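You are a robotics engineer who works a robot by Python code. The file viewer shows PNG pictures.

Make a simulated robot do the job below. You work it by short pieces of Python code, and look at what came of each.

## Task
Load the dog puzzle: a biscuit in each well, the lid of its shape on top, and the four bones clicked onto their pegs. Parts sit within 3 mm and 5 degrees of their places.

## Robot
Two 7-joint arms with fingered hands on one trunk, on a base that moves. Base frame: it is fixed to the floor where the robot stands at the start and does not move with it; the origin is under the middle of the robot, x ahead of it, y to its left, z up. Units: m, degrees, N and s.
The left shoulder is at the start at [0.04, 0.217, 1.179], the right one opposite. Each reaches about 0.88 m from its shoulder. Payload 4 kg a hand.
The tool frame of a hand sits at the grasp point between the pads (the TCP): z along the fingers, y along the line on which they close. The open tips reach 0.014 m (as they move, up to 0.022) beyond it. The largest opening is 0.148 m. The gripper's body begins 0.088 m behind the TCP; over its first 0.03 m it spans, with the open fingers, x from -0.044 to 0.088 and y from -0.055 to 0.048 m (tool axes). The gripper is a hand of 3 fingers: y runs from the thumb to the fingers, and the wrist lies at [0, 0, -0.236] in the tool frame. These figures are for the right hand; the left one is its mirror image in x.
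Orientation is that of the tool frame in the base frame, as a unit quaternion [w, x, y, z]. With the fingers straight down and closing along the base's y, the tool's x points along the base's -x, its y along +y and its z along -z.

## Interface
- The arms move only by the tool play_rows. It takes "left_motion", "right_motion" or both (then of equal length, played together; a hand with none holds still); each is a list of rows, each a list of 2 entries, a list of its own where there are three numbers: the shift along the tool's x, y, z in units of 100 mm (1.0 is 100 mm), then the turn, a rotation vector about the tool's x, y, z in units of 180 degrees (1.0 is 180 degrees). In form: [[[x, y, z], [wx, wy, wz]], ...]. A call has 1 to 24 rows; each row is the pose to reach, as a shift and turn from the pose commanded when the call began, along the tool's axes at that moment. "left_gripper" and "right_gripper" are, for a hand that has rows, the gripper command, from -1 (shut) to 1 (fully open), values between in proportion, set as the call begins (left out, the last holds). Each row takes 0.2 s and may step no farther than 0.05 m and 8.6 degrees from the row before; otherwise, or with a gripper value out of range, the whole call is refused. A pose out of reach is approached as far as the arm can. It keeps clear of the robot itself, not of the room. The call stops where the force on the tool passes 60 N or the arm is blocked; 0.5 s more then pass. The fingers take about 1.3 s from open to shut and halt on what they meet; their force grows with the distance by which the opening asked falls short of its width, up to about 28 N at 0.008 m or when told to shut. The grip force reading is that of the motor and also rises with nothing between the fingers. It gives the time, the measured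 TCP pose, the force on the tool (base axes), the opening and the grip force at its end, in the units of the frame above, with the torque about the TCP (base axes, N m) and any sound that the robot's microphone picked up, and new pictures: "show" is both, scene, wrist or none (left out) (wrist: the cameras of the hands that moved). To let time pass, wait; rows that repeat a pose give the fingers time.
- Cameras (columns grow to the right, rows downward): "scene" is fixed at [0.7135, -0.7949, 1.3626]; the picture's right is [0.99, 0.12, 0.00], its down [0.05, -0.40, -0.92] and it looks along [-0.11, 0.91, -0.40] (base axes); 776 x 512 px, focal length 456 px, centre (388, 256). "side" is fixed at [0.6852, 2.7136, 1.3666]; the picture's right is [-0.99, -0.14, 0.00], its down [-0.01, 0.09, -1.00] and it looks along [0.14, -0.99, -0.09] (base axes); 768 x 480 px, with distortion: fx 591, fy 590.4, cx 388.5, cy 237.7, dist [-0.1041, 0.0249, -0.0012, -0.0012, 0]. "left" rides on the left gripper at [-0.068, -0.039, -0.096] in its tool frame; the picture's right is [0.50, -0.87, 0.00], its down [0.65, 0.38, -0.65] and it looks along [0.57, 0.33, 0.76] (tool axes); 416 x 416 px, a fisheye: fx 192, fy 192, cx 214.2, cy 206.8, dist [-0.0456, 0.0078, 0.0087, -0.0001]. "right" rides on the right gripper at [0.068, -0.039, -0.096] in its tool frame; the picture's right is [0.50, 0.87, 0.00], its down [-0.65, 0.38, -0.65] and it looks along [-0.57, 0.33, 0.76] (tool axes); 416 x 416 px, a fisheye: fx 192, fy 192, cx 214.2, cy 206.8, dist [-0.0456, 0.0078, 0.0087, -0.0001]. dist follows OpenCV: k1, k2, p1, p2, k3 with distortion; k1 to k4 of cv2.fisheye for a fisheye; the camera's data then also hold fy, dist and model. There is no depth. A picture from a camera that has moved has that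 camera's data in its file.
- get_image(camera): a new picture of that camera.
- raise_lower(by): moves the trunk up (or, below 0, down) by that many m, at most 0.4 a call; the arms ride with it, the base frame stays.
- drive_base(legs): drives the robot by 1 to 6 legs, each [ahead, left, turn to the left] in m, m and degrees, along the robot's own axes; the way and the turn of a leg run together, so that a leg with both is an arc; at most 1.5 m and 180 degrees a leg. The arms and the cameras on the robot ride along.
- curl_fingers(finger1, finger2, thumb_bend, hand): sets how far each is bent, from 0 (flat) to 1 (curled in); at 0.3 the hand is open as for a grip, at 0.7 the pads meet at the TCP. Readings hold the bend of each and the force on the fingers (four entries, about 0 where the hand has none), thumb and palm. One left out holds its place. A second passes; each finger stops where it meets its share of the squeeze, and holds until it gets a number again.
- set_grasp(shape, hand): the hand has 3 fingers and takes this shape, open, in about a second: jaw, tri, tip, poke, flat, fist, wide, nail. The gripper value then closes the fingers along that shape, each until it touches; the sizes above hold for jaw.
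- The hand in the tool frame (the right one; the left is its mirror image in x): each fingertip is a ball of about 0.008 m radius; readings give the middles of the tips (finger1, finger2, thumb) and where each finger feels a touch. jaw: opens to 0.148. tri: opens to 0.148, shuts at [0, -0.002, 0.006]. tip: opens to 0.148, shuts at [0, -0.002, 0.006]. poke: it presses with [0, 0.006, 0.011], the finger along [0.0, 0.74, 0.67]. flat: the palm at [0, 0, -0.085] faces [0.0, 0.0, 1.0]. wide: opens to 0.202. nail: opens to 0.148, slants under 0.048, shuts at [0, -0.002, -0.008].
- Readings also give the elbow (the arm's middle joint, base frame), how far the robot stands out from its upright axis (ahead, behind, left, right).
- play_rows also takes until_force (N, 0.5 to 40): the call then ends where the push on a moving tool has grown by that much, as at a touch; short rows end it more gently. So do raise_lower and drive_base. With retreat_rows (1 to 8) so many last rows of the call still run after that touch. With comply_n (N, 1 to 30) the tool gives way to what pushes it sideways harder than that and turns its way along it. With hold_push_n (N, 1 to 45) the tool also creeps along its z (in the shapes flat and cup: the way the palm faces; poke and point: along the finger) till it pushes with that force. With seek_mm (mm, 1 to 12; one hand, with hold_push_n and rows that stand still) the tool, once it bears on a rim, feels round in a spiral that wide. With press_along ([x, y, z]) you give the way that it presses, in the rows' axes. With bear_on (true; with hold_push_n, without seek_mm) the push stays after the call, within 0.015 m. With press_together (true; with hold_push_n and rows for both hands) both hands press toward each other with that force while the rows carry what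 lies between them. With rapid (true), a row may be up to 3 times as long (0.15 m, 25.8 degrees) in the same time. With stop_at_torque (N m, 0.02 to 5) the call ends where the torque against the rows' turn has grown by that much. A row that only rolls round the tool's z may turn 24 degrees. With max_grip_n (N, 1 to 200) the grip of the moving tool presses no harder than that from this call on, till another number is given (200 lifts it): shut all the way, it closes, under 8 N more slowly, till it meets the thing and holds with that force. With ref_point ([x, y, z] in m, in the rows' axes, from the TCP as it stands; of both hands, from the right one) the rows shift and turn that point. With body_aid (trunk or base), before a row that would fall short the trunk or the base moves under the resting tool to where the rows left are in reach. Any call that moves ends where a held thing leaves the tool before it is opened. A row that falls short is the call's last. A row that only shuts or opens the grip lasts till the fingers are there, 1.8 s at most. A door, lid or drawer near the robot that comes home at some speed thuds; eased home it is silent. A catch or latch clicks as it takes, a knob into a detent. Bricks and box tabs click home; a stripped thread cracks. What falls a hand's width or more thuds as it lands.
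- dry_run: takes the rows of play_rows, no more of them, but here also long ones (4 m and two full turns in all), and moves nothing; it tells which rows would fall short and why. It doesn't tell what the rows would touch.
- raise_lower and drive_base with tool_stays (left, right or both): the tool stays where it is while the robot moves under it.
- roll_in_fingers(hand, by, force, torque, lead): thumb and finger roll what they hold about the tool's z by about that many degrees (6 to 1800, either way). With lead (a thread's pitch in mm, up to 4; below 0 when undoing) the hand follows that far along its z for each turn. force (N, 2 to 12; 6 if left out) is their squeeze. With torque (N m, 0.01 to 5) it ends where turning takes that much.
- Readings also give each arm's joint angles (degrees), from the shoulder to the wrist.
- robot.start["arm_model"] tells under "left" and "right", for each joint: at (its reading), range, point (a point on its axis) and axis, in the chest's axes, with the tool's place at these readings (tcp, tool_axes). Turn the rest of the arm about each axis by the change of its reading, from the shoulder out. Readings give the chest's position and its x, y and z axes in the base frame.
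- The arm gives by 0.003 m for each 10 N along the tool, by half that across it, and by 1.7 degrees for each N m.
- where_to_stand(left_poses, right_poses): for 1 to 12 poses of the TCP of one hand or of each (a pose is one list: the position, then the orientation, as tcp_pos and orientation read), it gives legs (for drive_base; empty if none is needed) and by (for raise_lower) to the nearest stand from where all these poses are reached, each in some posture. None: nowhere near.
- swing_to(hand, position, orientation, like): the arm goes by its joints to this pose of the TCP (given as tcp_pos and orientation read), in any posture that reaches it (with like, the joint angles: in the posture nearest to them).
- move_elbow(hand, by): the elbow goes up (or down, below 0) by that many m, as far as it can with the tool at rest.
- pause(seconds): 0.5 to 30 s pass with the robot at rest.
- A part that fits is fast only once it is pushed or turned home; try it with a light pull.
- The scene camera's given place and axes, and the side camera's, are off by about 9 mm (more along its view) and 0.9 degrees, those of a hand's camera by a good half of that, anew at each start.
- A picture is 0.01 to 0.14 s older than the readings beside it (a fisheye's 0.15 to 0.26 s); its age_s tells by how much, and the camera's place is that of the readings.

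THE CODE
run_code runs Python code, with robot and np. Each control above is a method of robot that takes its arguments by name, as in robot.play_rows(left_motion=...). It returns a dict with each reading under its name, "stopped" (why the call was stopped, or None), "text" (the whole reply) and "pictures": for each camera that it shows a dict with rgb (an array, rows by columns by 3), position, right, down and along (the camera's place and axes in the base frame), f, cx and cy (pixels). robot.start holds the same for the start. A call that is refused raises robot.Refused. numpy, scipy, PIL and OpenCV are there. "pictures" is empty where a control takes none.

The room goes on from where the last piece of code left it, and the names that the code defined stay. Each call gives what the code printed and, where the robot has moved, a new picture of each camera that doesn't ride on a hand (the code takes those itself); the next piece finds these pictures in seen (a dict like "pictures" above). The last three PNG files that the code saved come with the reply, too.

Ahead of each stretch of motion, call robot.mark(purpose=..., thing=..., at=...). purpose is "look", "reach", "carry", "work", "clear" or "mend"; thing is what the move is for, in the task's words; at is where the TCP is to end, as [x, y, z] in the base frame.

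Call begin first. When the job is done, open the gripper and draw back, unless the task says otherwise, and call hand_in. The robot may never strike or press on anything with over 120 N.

Request:
begin()

```text
The code runs in /workdir/runs/start0.
time_s: 0.0
left_tcp_pos: [0.497, 0.1603, 1.0371]
left_orientation: [0.0, 0.0, 1.0, 0.001]
left_ft_force: [-0.3, 0.0, -0.5]
left_moment: [0.02, 0.0, 0.01]
left_width: 0.1481
left_gripper_force: 0.1
left_shape: jaw
left_bend: [0.3, 0.3, 0.3]
left_finger forces: [0.1, 0.0, 0.1, 0.0, 0.1, 0.0]
left_fingertips: [[-0.0708, 0.0407, 0.0062], [0.0702, 0.0412, 0.0056], [0.0, -0.0814, 0.0063]]
left_joint angles: [103.0, 34.6, -91.6, 99.7, -116.8, 115.1, -62.8]
left_elbow: [0.3524, 0.3971, 1.2487]
right_tcp_pos: [0.4057, -0.2026, 1.0799]
right_orientation: [-0.001, -0.001, 1.0, -0.001]
right_ft_force: [0.0, -0.4, -1.2]
right_moment: [0.0, 0.02, 0.01]
right_width: 0.148
right_gripper_force: 0.0
right_shape: jaw
right_bend: [0.3, 0.3, 0.3]
right_finger forces: [0.0, 0.1, 0.0, 0.0, 0.0, 0.1]
right_fingertips: [[0.07, 0.0414, 0.0064], [-0.071, 0.041, 0.0053], [0.0004, -0.0818, 0.0065]]
right_joint angles: [99.1, 44.9, -73.6, 119.1, -123.4, 135.1, 117.1]
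right_elbow: [0.3143, -0.4516, 1.232]
trunk travel left (down, up): [-0.35, 0.156]
robot x, y, heading: [0.0012, 0.0001, 0.1]
stands out: [0.592, 0.276, 0.464, 0.526]
chest position: [0.0059, -0.0006, 1.1784]
chest axes: [[1.0, 0.0, -0.0046], [0.0, 1.0, 0.0003], [0.0046, -0.0003, 1.0]]
at 0 s; pictures: scene, side
```

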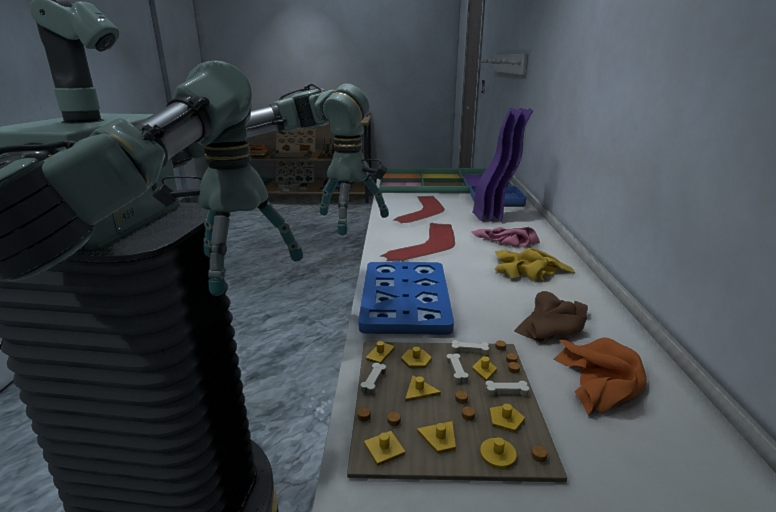

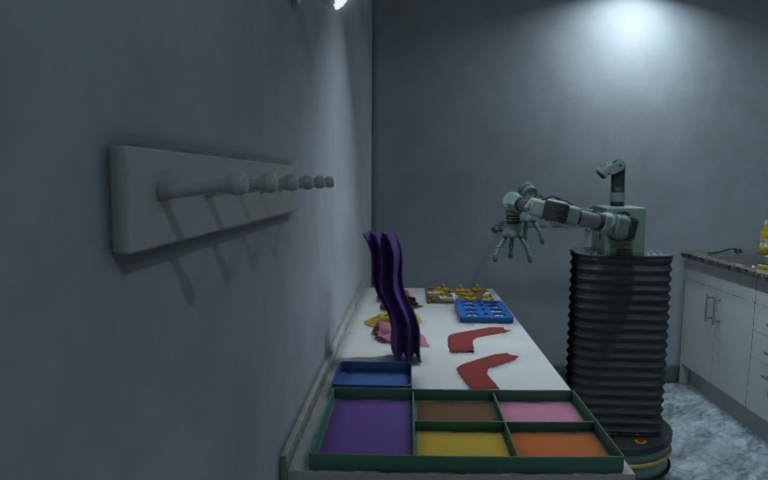

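```python
from PIL import Image
import cv2, os
print(robot.start.keys())
for k,v in robot.start['pictures'].items():
    print(k, {a:b for a,b in v.items() if a!='rgb'})
print(robot.start['arm_model'])
def save(img,name,scale=1,crop=None):
    a=img
    if crop: a=a[crop[1]:crop[3],crop[0]:crop[2]]
    im=Image.fromarray(np.ascontiguousarray(a).astype(np.uint8))
    if scale!=1: im=im.resize((int(im.width*scale),int(im.height*scale)),Image.BICUBIC)
    im.save(name)
sc=robot.start['pictures']['scene']
save(sc['rgb'],'a.png',5,(335,325,585,490))
save(sc['rgb'],'b.png',9,(345,250,470,345))
L=robot.get_image(camera='left'); R=robot.get_image(camera='right')
print(L.keys(), L['text'])
save(np.hstack([L['pictures']['left']['rgb'],R['pictures']['right']['rgb']]),'c.png',2)
print(os.getcwd())
```

```text
dict_keys(['stopped', 'text', 'time_s', 'left_tcp_pos', 'left_orientation', 'left_ft_force', 'left_moment', 'left_width', 'left_gripper_force', 'left_shape', 'left_bend', 'left_finger forces', 'left_fingertips', 'left_joint angles', 'left_elbow', 'right_tcp_pos', 'right_orientation', 'right_ft_force', 'right_moment', 'right_width', 'right_gripper_force', 'right_shape', 'right_bend', 'right_finger forces', 'right_fingertips', 'right_joint angles', 'right_elbow', 'trunk travel left (down, up)', 'robot x, y, heading', 'stands out', 'chest position', 'chest axes', 'pictures', 'arm_model'])
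scene {'position': array([ 0.7135, -0.7949,  1.3626]), 'right': array([0.993 , 0.1178, 0.    ]), 'down': array([ 0.0472, -0.3974, -0.9164]), 'along': array([-0.108 ,  0.9101, -0.4002]), 'f': 456.2, 'cx': 388.0, 'cy': 256.0, 'age_s': 0.069}
right {'position': array([ 0.3369, -0.2417,  1.177 ]), 'right': array([-0.5001,  0.866 ,  0.0026]), 'down': array([0.6558, 0.3767, 0.6542]), 'along': array([ 0.5655,  0.3289, -0.7563]), 'f': 192.0, 'cx': 214.2, 'cy': 206.8, 'fy': 192.0, 'dist': array([-0.0456,  0.0078,  0.0087, -0.0001]), 'model': 'fisheye', 'age_s': 0.233}
left {'position': array([0.5644, 0.1205, 1.1322]), 'right': array([-0.4996, -0.8662, -0.0016]), 'down': array([-0.6558,  0.377 ,  0.6541]), 'along': array([-0.566 ,  0.3279, -0.7564]), 'f': 192.0, 'cx': 214.2, 'cy': 206.8, 'fy': 192.0, 'dist': array([-0.0456,  0.0078,  0.0087, -0.0001]), 'model': 'fisheye', 'age_s': 0.2}
side {'position': array([0.6852, 2.7136, 1.3666]), 'right': array([-0.9908, -0.1356,  0.    ]), 'down': array([-0.0123,  0.0901, -0.9959]), 'along': array([ 0.1351, -0.9867, -0.0909]), 'f': 591.0, 'cx': 388.5, 'cy': 237.7, 'fy': 590.4, 'dist': array([-0.1041,  0.0249, -0.0012, -0.0012,  0.    ]), 'model': 'radial', 'age_s': 0.09}
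{'left': {'at': [103.04, 34.61, -91.55, 99.69, -116.8, 115.06, -62.84], 'range': [[-66.0, 170.0], [-23.0, 147.0], [-147.0, 147.0], [2.0, 144.0], [-164.0, 164.0], [-164.0, 164.0], [-172.0, 172.0]], 'point': [[0.0346, 0.1467, 0.0009], [0.0346, 0.2169, 0.0009], [0.1224, 0.2791, 0.0217], [0.3439, 0.3996, 0.0732], [0.4075, 0.3317, 0.0856], [0.4861, 0.1605, 0.0991], [0.4865, 0.1604, 0.0441]], 'axis': [[0.0, -1.0, 0.0003], [-0.2301, 0.0003, 0.9732], [-0.801, -0.568, -0.1892], [0.215, 0.022, -0.9764], [-0.416, 0.9066, -0.0712], [0.3909, 0.7706, 0.5033], [-0.0084, 0.0002, 1.0]], 'slides': [False, False, False, False, False, False, False], 'tcp': [0.488, 0.1604, -0.1366], 'tool_axes': [[-1.0, -0.0002, -0.0084], [-0.0002, 1.0, -0.0002], [0.0084, -0.0002, -1.0]]}, 'right': {'at': [99.05, 44.93, -73.62, 119.14, -123.37, 135.12, 117.12], 'range': [[-66.0, 170.0], [-23.0, 147.0], [-147.0, 147.0], [2.0, 144.0], [-164.0, 164.0], [-164.0, 164.0], [-172.0, 172.0]], 'point': [[0.0346, -0.1461, 0.001], [0.0346, -0.2162, 0.001], [0.1111, -0.2936, 0.0136], [0.3085, -0.4538, 0.0546], [0.3541, -0.3791, 0.0884], [0.3926, -0.202, 0.1419], [0.393, -0.202, 0.0869]], 'axis': [[0.0, -1.0, 0.0003], [0.1618, -0.0003, -0.9868], [0.6986, -0.7063, 0.1148], [-0.3518, -0.1994, 0.9146], [0.204, 0.9372, 0.2828], [-0.391, 0.7706, -0.5032], [0.0079, 0.0001, -1.0]], 'slides': [False, False, False, False, False, False, False], 'tcp': [0.3945, -0.202, -0.0938], 'tool_axes': [[-1.0, -0.0003, -0.0079], [-0.0003, 1.0, 0.0], [0.0079, 0.0001, -1.0]]}}
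dict_keys(['stopped', 'text', 'taken', 'pictures']) taken
/workdir/runs/start0
at 0 s; pictures: a.png, b.png, c.png
```

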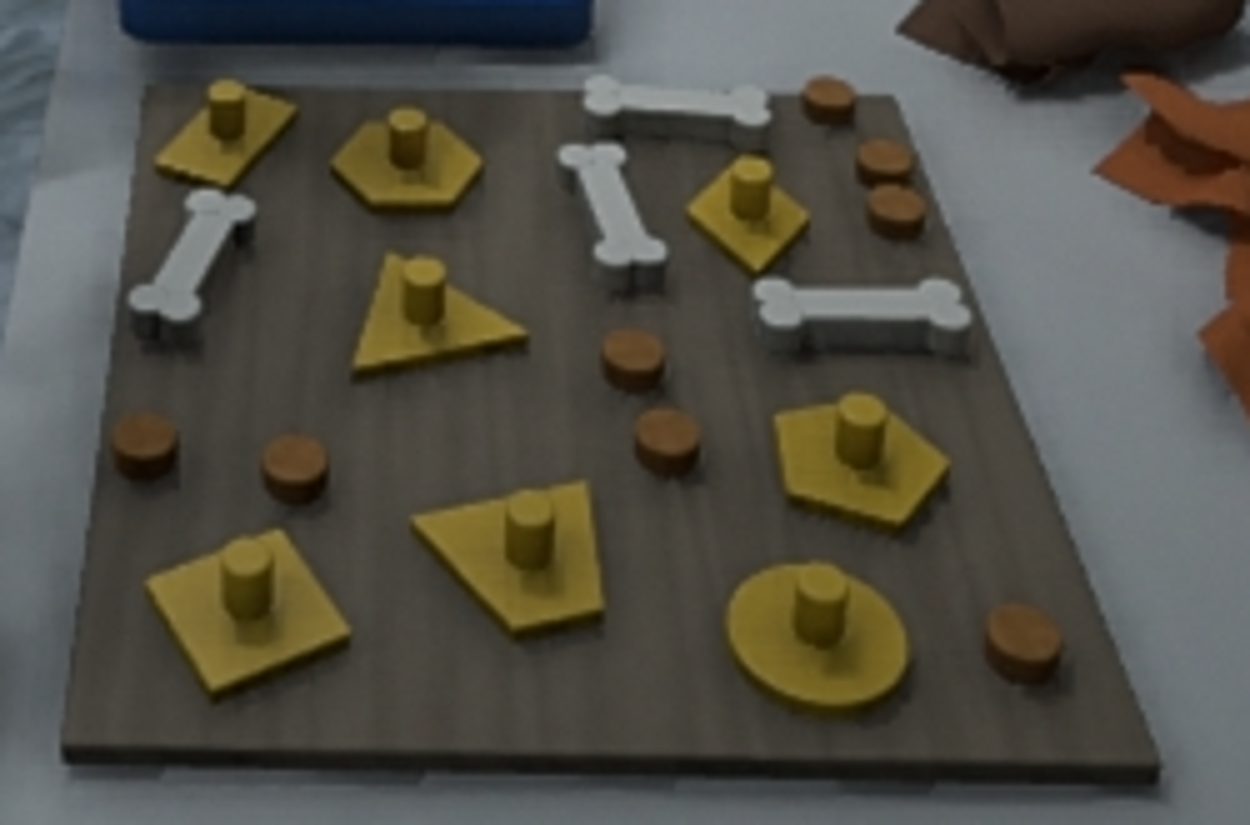

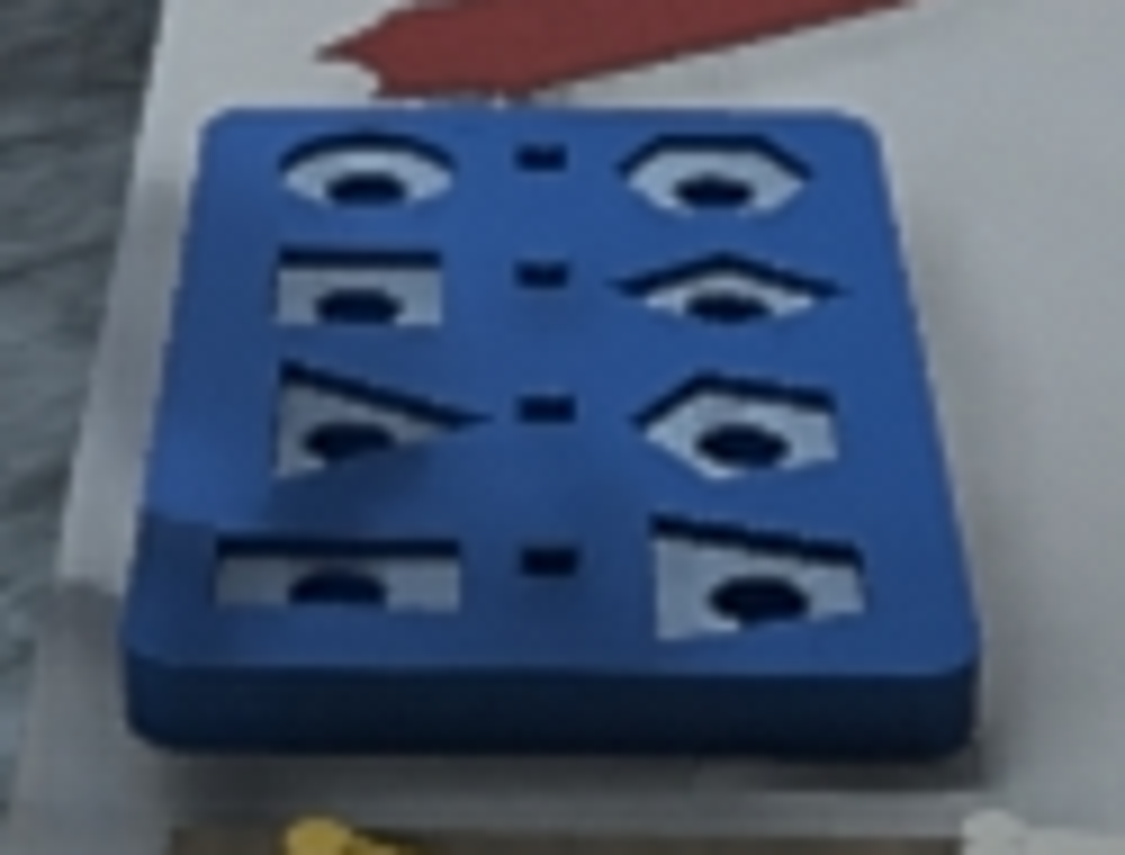

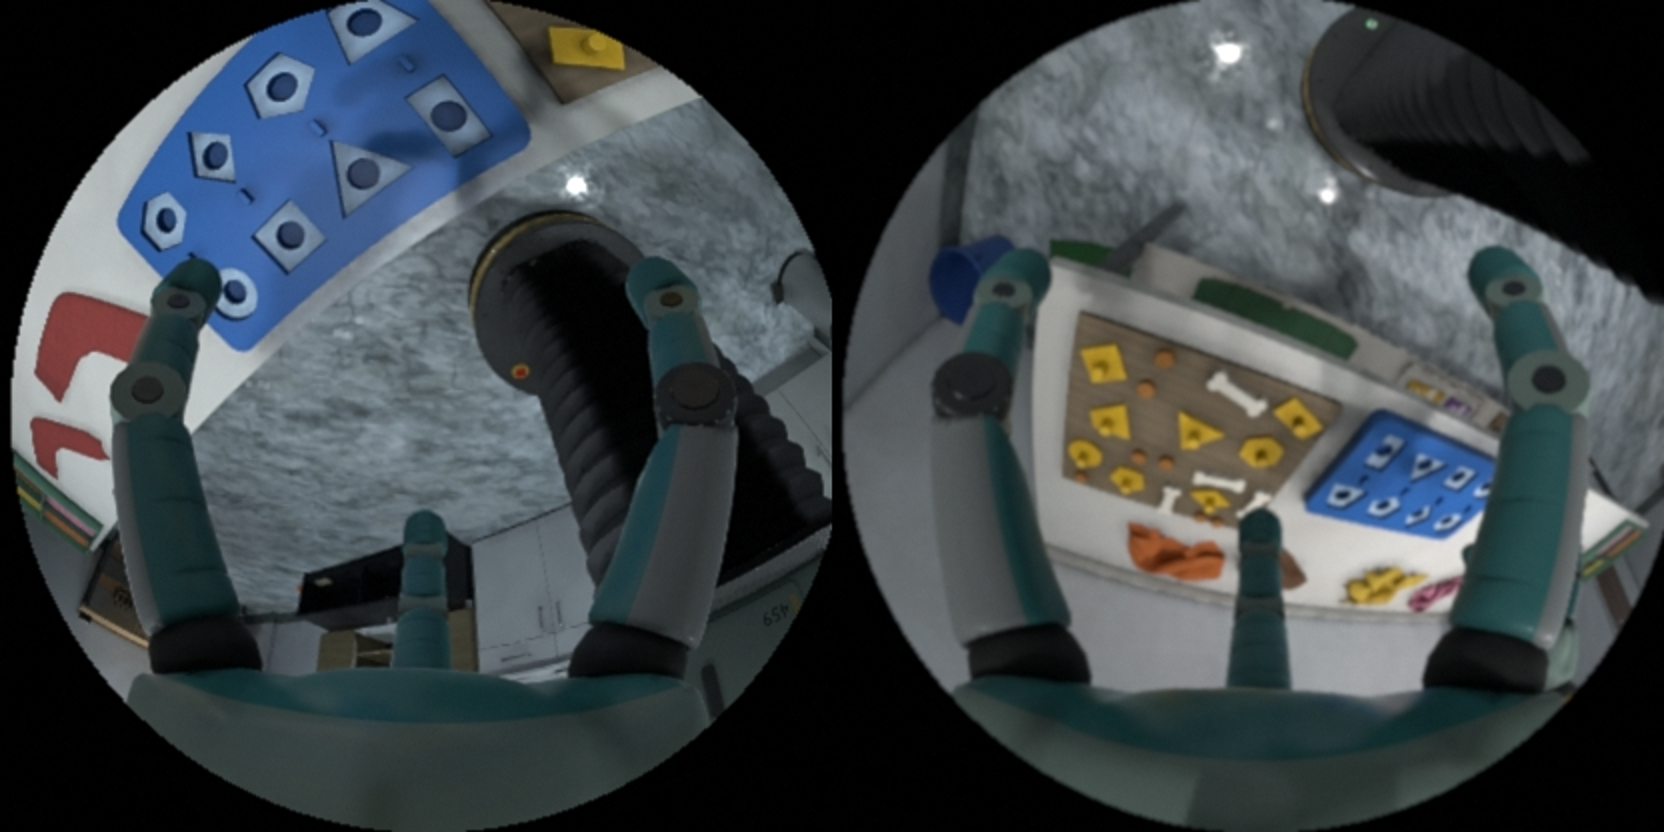

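```python
import time, pickle
def grab(cam,n=8):
    ims=[]
    for i in range(n):
        p=robot.get_image(camera=cam)['pictures'][cam]
        ims.append(p['rgb'].astype(np.float32))
    q=dict(p); q['rgb']=np.mean(ims,0); q['sd']=float(np.std(ims,0).mean()); q['cam']=cam
    return q
t=time.time()
P0={c:grab(c,8) for c in ['scene','side','left','right']}
print(time.time()-t,[P0[c]['sd'] for c in P0])
def gam(a,g=0.7): return 255*(np.clip(a,0,255)/255.)**g
save(gam(P0['left']['rgb']),'a.png',5,(40,0,340,190))
save(gam(P0['right']['rgb']),'b.png',6,(95,135,345,285))
save(gam(P0['side']['rgb']),'c.png',10,(410,270,540,340))
```

```text
20.664048194885254 [0.6898251175880432, 0.6898521184921265, 3.9077725410461426, 3.590334892272949]
at 0 s; pictures: a.png, b.png, c.png
```

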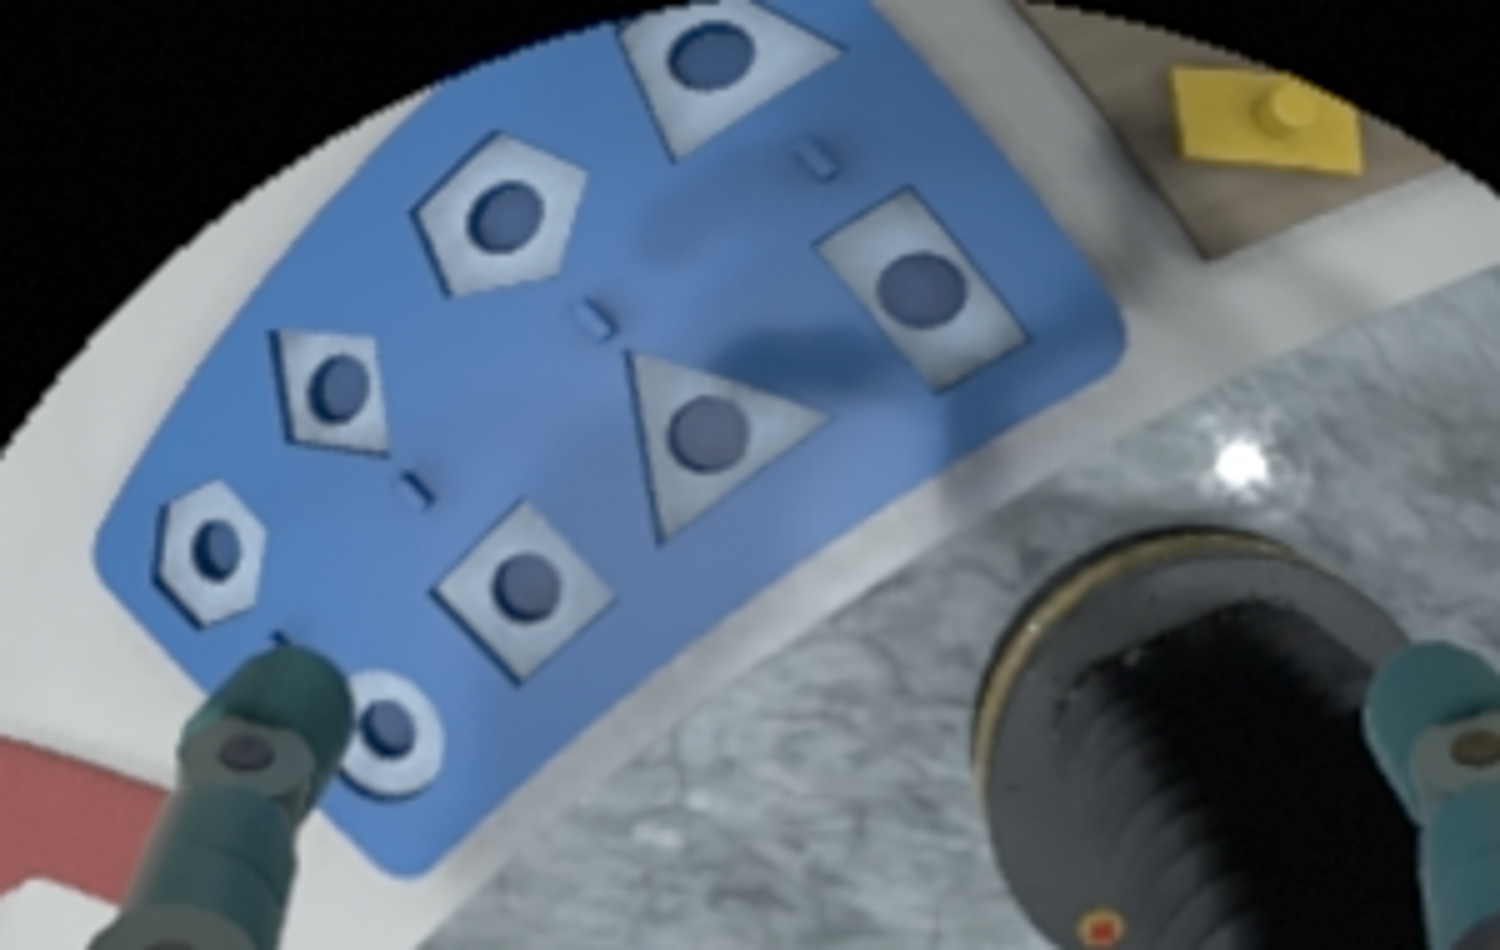

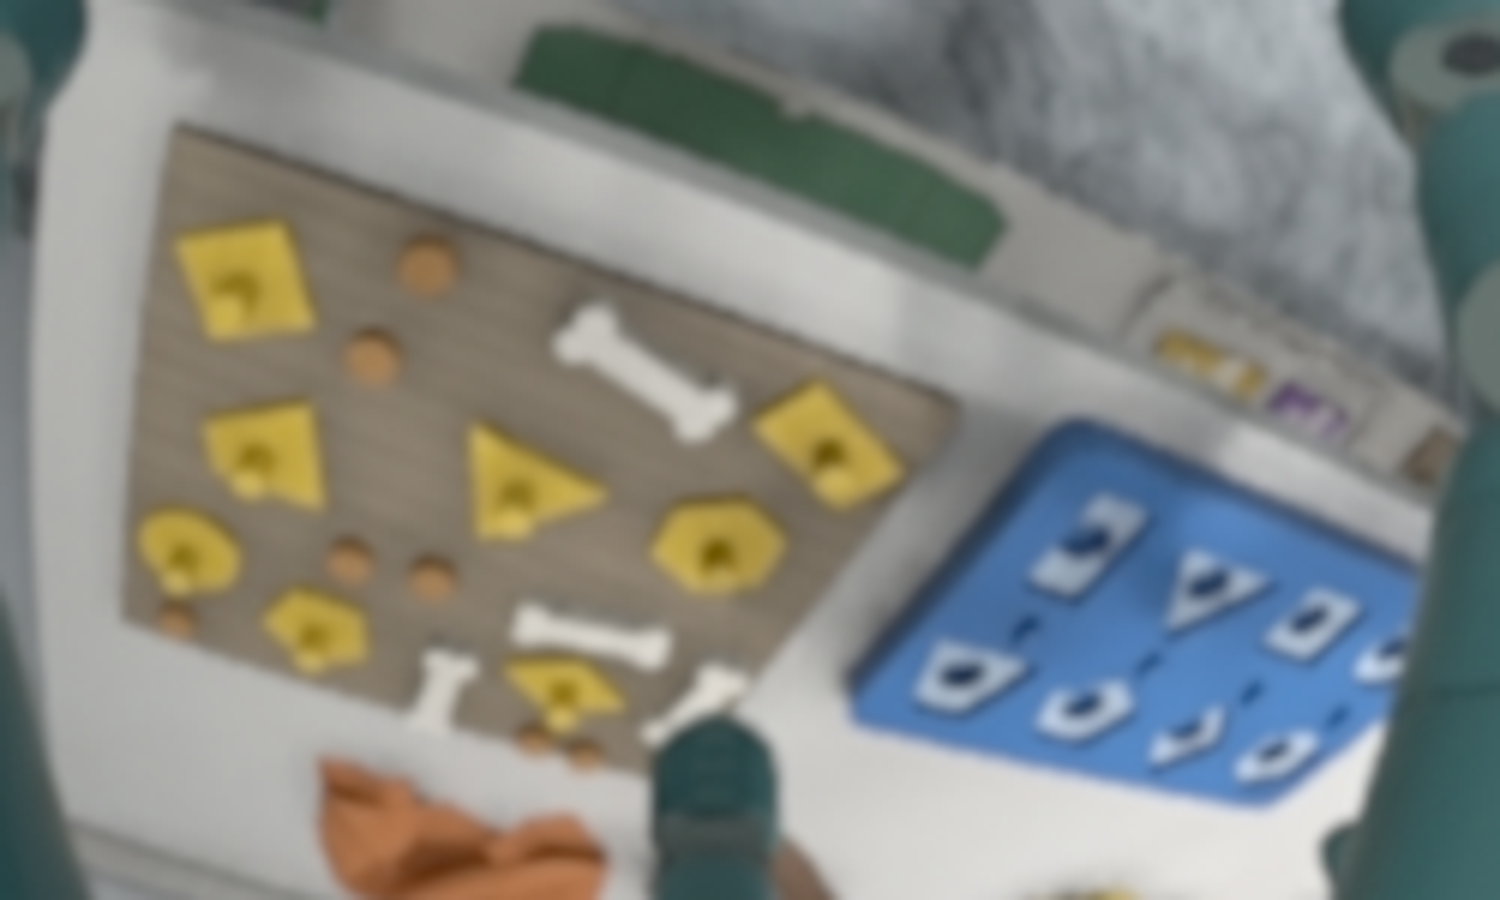

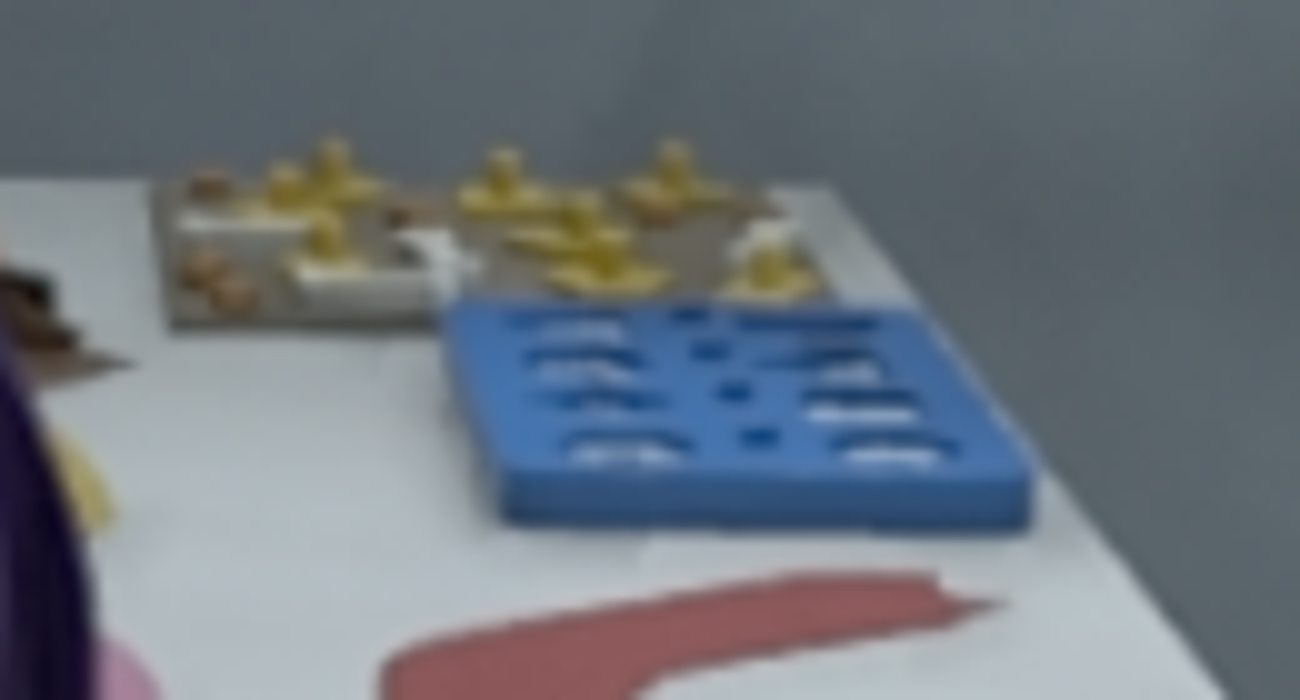

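```python
from scipy.spatial.transform import Rotation as Rot
from scipy.optimize import least_squares
from scipy import ndimage as ndi
def camR(p): 
    M=np.array([p['right'],p['down'],p['along']],float).T
    u,s,vt=np.linalg.svd(M); return u@vt
def proj(p,X,Rm=None,C=None):
    X=np.asarray(X,float)
    Rm=camR(p) if Rm is None else Rm; C=np.array(p['position']) if C is None else C
    x=(X-C)@Rm
    f=p['f']; fy=p.get('fy',f); m=p.get('model')
    if m=='fisheye':
        r=np.hypot(x[...,0],x[...,1])+1e-12; th=np.arctan2(r,x[...,2]); k=p['dist']
        td=th*(1+k[0]*th**2+k[1]*th**4+k[2]*th**6+k[3]*th**8)
        return np.stack([f*td*x[...,0]/r+p['cx'],fy*td*x[...,1]/r+p['cy']],-1)
    a=x[...,0]/x[...,2]; b=x[...,1]/x[...,2]
    if m=='radial':
        k1,k2,p1,p2,k3=p['dist']; r2=a*a+b*b; d=1+k1*r2+k2*r2**2+k3*r2**3
        a,b=a*d+2*p1*a*b+p2*(r2+2*a*a), b*d+p1*(r2+2*b*b)+2*p2*a*b
    return np.stack([f*a+p['cx'],fy*b+p['cy']],-1)
def ray(p,uv,Rm=None):
    uv=np.asarray(uv,float); Rm=camR(p) if Rm is None else Rm
    f=p['f']; fy=p.get('fy',f); m=p.get('model')
    a=(uv[...,0]-p['cx'])/f; b=(uv[...,1]-p['cy'])/fy
    if m=='fisheye':
        td=np.hypot(a,b)+1e-12; th=td.copy(); k=p['dist']
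        for i in range(20): th=td/(1+k[0]*th**2+k[1]*th**4+k[2]*th**6+k[3]*th**8)
        d=np.stack([np.sin(th)*a/td,np.sin(th)*b/td,np.cos(th)],-1)
    else:
        if m=='radial':
            k1,k2,p1,p2,k3=p['dist']; a0,b0=a,b
            for i in range(20):
                r2=a*a+b*b; dd=1+k1*r2+k2*r2**2+k3*r2**3
                a,b=(a0-(2*p1*a*b+p2*(r2+2*a*a)))/dd,(b0-(p1*(r2+2*b*b)+2*p2*a*b))/dd
        d=np.stack([a,b,np.ones_like(a)],-1); d/=np.linalg.norm(d,axis=-1,keepdims=True)
    return d@Rm.T
def onz(p,uv,z):
    d=ray(p,uv); C=np.array(p['position']); return C+d*((z-C[2])/d[...,2])[...,None]
def tri(obs):
    A=np.zeros((3,3)); b=np.zeros(3)
    for p,uv in obs:
        d=ray(p,uv); M=np.eye(3)-np.outer(d,d); A+=M; b+=M@np.array(p['position'])
    X=np.linalg.solve(A,b)
    return X,[np.round(proj(p,X)-uv,1).tolist() for p,uv in obs]
def cu(u,v,s,x0,y0): return np.array([(u+.5)/s-.5+x0,(v+.5)/s-.5+y0])
S,Lc,Rc,Sd=P0['scene'],P0['left'],P0['right'],P0['side']
sa=lambda u,v:cu(u,v,5,335,325); sb=lambda u,v:cu(u,v,9,345,250); la=lambda u,v:cu(u,v,5,40,0); rb=lambda u,v:cu(u,v,6,95,135)
np.set_printoptions(precision=4,suppress=True,linewidth=160)
print('board c1',tri([(S,sa(63,747)),(Rc,rb(177,128))]))
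print('board c2',tri([(S,sa(147,87)),(Rc,rb(958,412)),(Lc,la(1211,259))]))
print('board c3',tri([(S,sa(1160,765)),(Rc,rb(122,618))]))
print('rect c',tri([(S,sb(217,541)),(Lc,la(940,395))]))
print('rect c',tri([(S,sb(461,541)),(Lc,la(812,244))]))
print('tri c',tri([(S,sb(282,360)),(Lc,la(660,546))]))
print('tri c',tri([(S,sb(492,418)),(Lc,la(626,350))]))
print('sq c',tri([(S,sb(281,248)),(Lc,la(519,686))]))
print('sq c',tri([(S,sb(441,251)),(Lc,la(431,591))]))
print('trap c',tri([(S,sb(651,514)),(Lc,la(676,162))]))
```

```text
board c1 (array([ 0.592 , -0.3314,  0.8062]), [[-5.0, 4.0], [0.7, 3.6]])
board c2 (array([0.5582, 0.0043, 0.8066]), [[-4.3, 1.1], [-0.7, 1.8], [-2.7, -2.0]])
board c3 (array([ 0.9082, -0.3015,  0.8086]), [[-2.0, 3.7], [0.4, 1.7]])
rect c (array([0.5537, 0.1093, 0.8273]), [[-3.2, -0.2], [-3.0, -3.6]])
rect c (array([0.6165, 0.1169, 0.8256]), [[-3.0, 0.5], [-3.1, -3.0]])
tri c (array([0.556 , 0.2096, 0.8269]), [[-3.0, 0.0], [-3.1, -3.2]])
tri c (array([0.6182, 0.1823, 0.8258]), [[-2.8, 0.6], [-3.2, -2.7]])
sq c (array([0.5448, 0.2804, 0.8265]), [[-3.2, -0.0], [-3.2, -3.2]])
sq c (array([0.5925, 0.2871, 0.8235]), [[-2.8, 0.5], [-3.1, -2.3]])
trap c (array([0.6646, 0.1357, 0.8249]), [[-2.8, 0.9], [-3.2, -2.5]])
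at 0 s; pictures: none, as the robot has not moved
```

```python
from PIL import ImageDraw
def ortho(p,z,x0,x1,y0,y1,res=0.0004,grid=0.05,g=0.7):
    # picture: right = -y, up = +x
    ys=np.arange(y1,y0,-res); xs=np.arange(x1,x0,-res)
    X,Y=np.meshgrid(xs,ys,indexing='ij'); W=np.stack([X,Y,np.full_like(X,z)],-1)
    uv=proj(p,W).astype(np.float32)
    im=cv2.remap(p['rgb'].astype(np.float32),uv[...,0],uv[...,1],cv2.INTER_CUBIC)
    im=Image.fromarray(gam(im,g).astype(np.uint8))
    if grid:
        d=ImageDraw.Draw(im)
        for x in np.arange(np.ceil(x0/grid)*grid,x1,grid):
            r=(x1-x)/res; d.line([(0,r),(14,r)],fill=(255,0,0)); d.text((16,r-5),'%.3f'%x,fill=(255,0,0))
            for y in np.arange(np.ceil(y0/grid)*grid,y1,grid):
                c=(y1-y)/res; d.line([(c-4,r),(c+4,r)],fill=(255,0,0)); d.line([(c,r-4),(c,r+4)],fill=(255,0,0))
        for y in np.arange(np.ceil(y0/grid)*grid,y1,grid):
            c=(y1-y)/res; d.text((c-12,2),'%.3f'%y,fill=(255,0,0))
    return im
ortho(S,0.811,0.52,0.94,-0.36,0.08).save('a.png')
ortho(Lc,0.826,0.48,0.78,0.04,0.44,res=0.0003).save('b.png')
ortho(S,0.826,0.48,0.78,0.04,0.44,res=0.0003).save('c.png')
```

```text
at 0 s; pictures: a.png, b.png, c.png
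```

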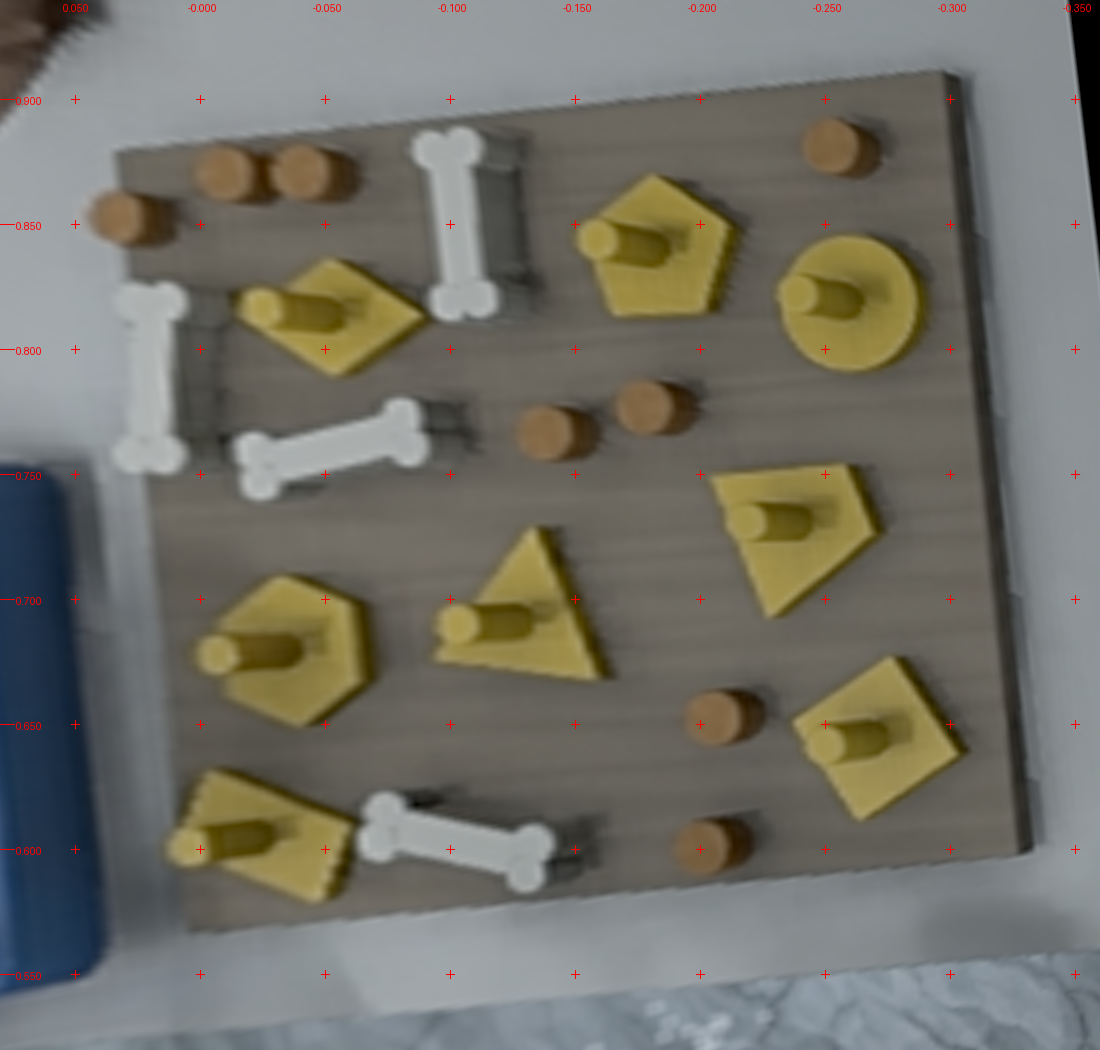

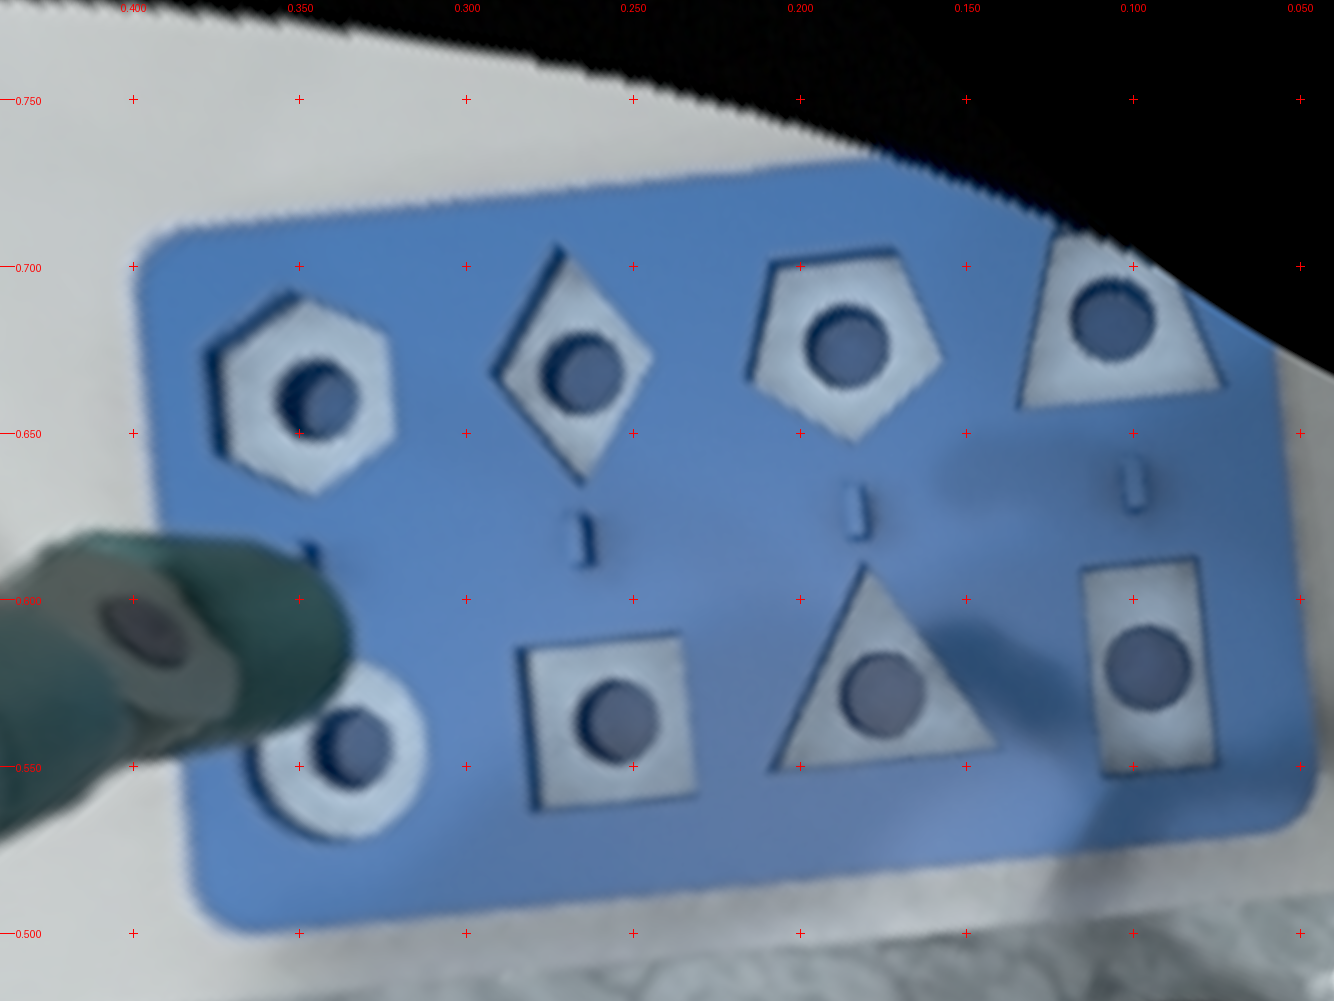

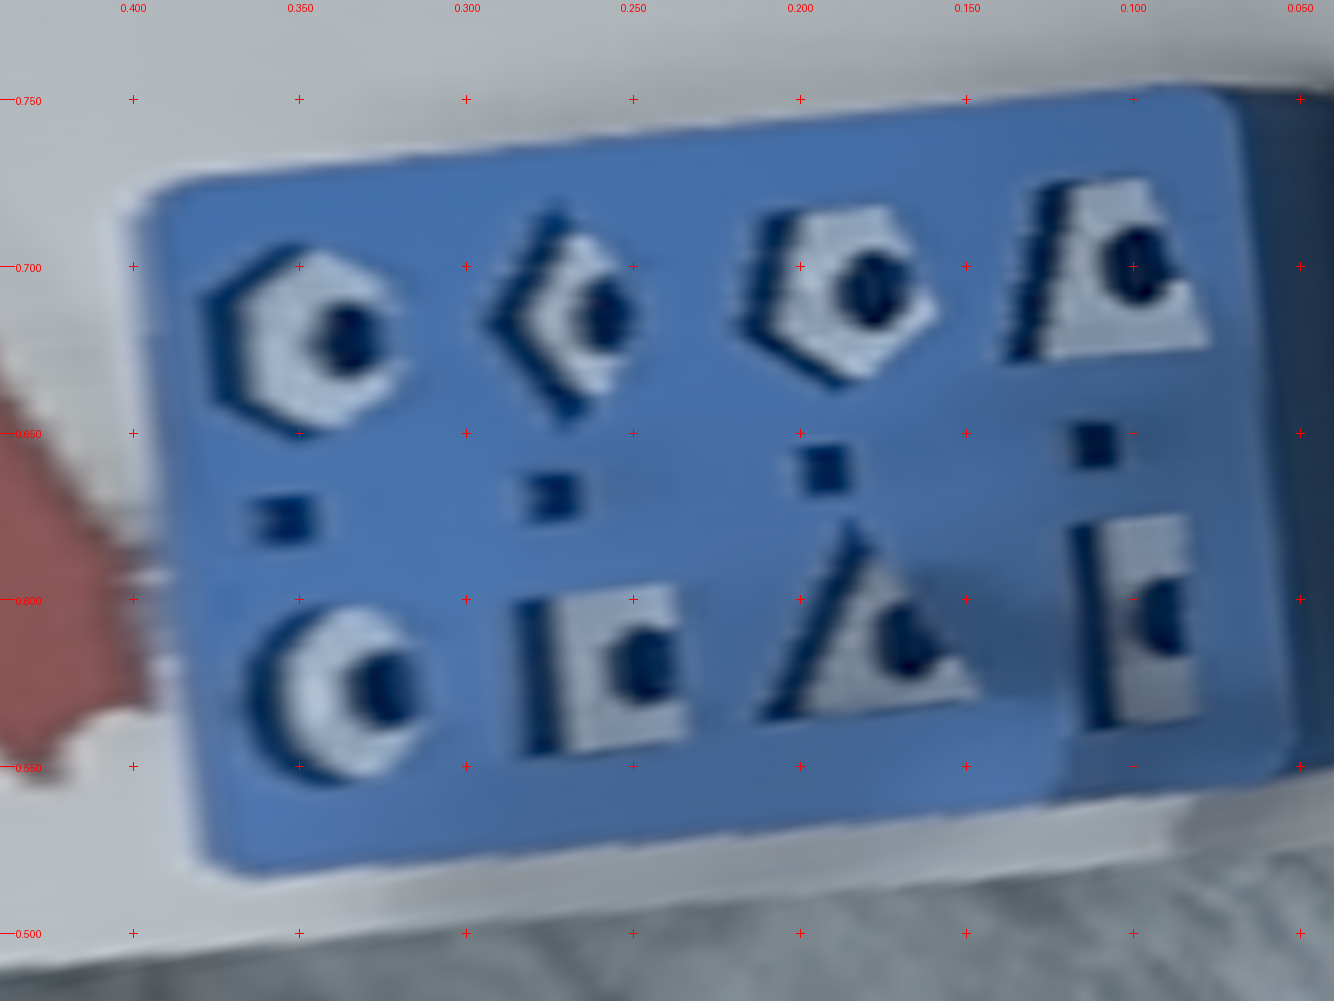

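```python
save(gam(Rc['rgb']),'a.png',5,(40,60,360,260))
print('leg foot',onz(Rc,np.array([(1185-832)/2,205/2]),0.0))
for uv in [(1145,243),(1250,283),(1380,335),(1470,385)]:
    u=np.array([(uv[0]-832)/2,uv[1]/2]); print([onz(Rc,u,z)[:2] for z in (0.1,0.2,0.3)])
AM=robot.start['arm_model']['right']
def fk(q,AM=AM):
    Rm=np.eye(3); t=np.zeros(3); pts=[]
    for i in range(7):
        a=np.array(AM['axis'][i]); a/=np.linalg.norm(a); p=np.array(AM['point'][i])
        pts.append(Rm@p+t)
        r=Rot.from_rotvec(a*np.radians(q[i]-AM['at'][i])).as_matrix()
        t=Rm@(p-r@p)+t; Rm=Rm@r
    return Rm@np.array(AM['tcp'])+t, Rm@np.array(AM['tool_axes']).T, pts
def Rz(a): return Rot.from_euler('z',a,degrees=True).as_matrix()
RD=np.diag([-1.,1,-1])
def Rdown(yaw): return Rz(yaw)@RD
def ik(pos,Rm,base,q0=None,cz=1.1784):
    B=Rz(base[2]); c=np.array([base[0],base[1],cz])+B@np.array([0.005,0,0])
    p=B.T@(np.array(pos)-c); Rl=B.T@Rm
    q0=np.array(AM['at'] if q0 is None else q0,float); rg=np.array(AM['range'])
    def f(q):
        a,b,_=fk(q); return np.r_[(a-p)*1000,Rot.from_matrix(b@Rl.T).as_rotvec()*300,(q-q0)*0.002]
    s=least_squares(f,np.clip(q0,rg[:,0]+1,rg[:,1]-1),bounds=(rg[:,0],rg[:,1]))
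    return s.x, np.linalg.norm(s.fun[:6]), B@fk(s.x)[2][3]+c
tg=[(0.88,-0.255),(0.87,-0.05),(0.85,0.02),(0.60,-0.03),(0.60,-0.21),(0.64,-0.275),(0.665,0.35),(0.56,0.34),(0.585,0.10)]
for base in [(0.205,0.085,18),(0.20,0.09,24)]:
    print(base)
    for t_ in tg:
        q,e,el=ik([*t_,0.825],Rdown(30),base); print(t_,np.round(q),round(e,2),el)
print(robot.where_to_stand(right_poses=[[*t_,0.825,*np.roll(Rot.from_matrix(Rdown(30)).as_quat(),1)] for t_ in tg])['text'])
```

```text
leg foot [ 0.6085 -0.3445  0.    ]
[array([ 0.7409, -0.3931]), array([ 0.7034, -0.3791]), array([ 0.6659, -0.365 ])]
[array([ 0.7139, -0.0564]), array([ 0.6789, -0.0736]), array([ 0.6439, -0.0908])]
[array([0.6482, 0.3975]), array([0.6193, 0.3382]), array([0.5904, 0.2788])]
[array([0.6038, 0.8659]), array([0.579 , 0.7631]), array([0.5542, 0.6602])]
(0.205, 0.085, 18)
(0.88, -0.255) [  73.   55.  -82.   54. -123.   95.   49.] 0.0 [ 0.6107 -0.3069  1.1144]
(0.87, -0.05) [  74.   40.  -84.   65. -129.   99.   73.] 0.0 [ 0.6509 -0.2181  1.1037]
(0.85, 0.02) [  75.   34.  -84.   68. -132.  100.   82.] 0.0 [ 0.6597 -0.181   1.0992]
(0.6, -0.03) [  65.   55.  -86.  133. -145.  106.  122.] 0.0 [ 0.6007 -0.3086  1.0823]
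(0.6, -0.21) [  71.   86.  -97.  131. -134.   85.  102.] 0.0 [ 0.4698 -0.4373  1.158 ]
(0.64, -0.275) [  74.   90.  -99.  118. -125.   81.   85.] 0.0 [ 0.4478 -0.4476  1.1673]
(0.665, 0.35) [  74.   -8.  -87.   58. -139.  105.  112.] 0.0 [0.6114 0.0768 1.0851]
(0.56, 0.34) [  71.   -7.  -88.   82. -146.  112.  130.] 0.0 [0.6107 0.0652 1.0634]
(0.585, 0.1) [  67.   31.  -86.  124. -149.  115.  131.] 0.0 [ 0.6477 -0.1722  1.0535]
(0.2, 0.09, 24)
(0.88, -0.255) [  70.   64.  -82.   59. -120.   93.   50.] 0.0 [ 0.6128 -0.3098  1.1215]
(0.87, -0.05) [  73.   49.  -82.   71. -128.   98.   76.] 0.0 [ 0.6575 -0.2255  1.1072]
(0.85, 0.02) [  73.   43.  -83.   75. -131.   99.   85.] 0.0 [ 0.6687 -0.1888  1.1014]
(0.6, -0.03) [  63.   63.  -86.  136. -144.  103.  126.] 0.0 [ 0.6086 -0.3071  1.0963]
(0.6, -0.21) [  75.   95. -104.  133. -133.   81.  102.] 0.0 [ 0.4674 -0.4287  1.1734]
(0.64, -0.275) [  79.   99. -106.  119. -124.   79.   84.] 0.0 [ 0.4446 -0.4376  1.1769]
(0.665, 0.35) [  74.    1.  -85.   68. -140.  106.  116.] 0.0 [0.6365 0.0727 1.0801]
(0.56, 0.34) [  70.    1.  -86.   89. -147.  113.  133.] 0.0 [0.6305 0.0696 1.0587]
(0.585, 0.1) [  65.   39.  -85.  128. -149.  114.  134.] 0.0 [ 0.6601 -0.1691  1.0553]
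legs: [[0.225, 0.075, 0.0], [0.0, 0.0, 30.0]]
by: 0.0
at 0 s; pictures: scene, side, a.png
```

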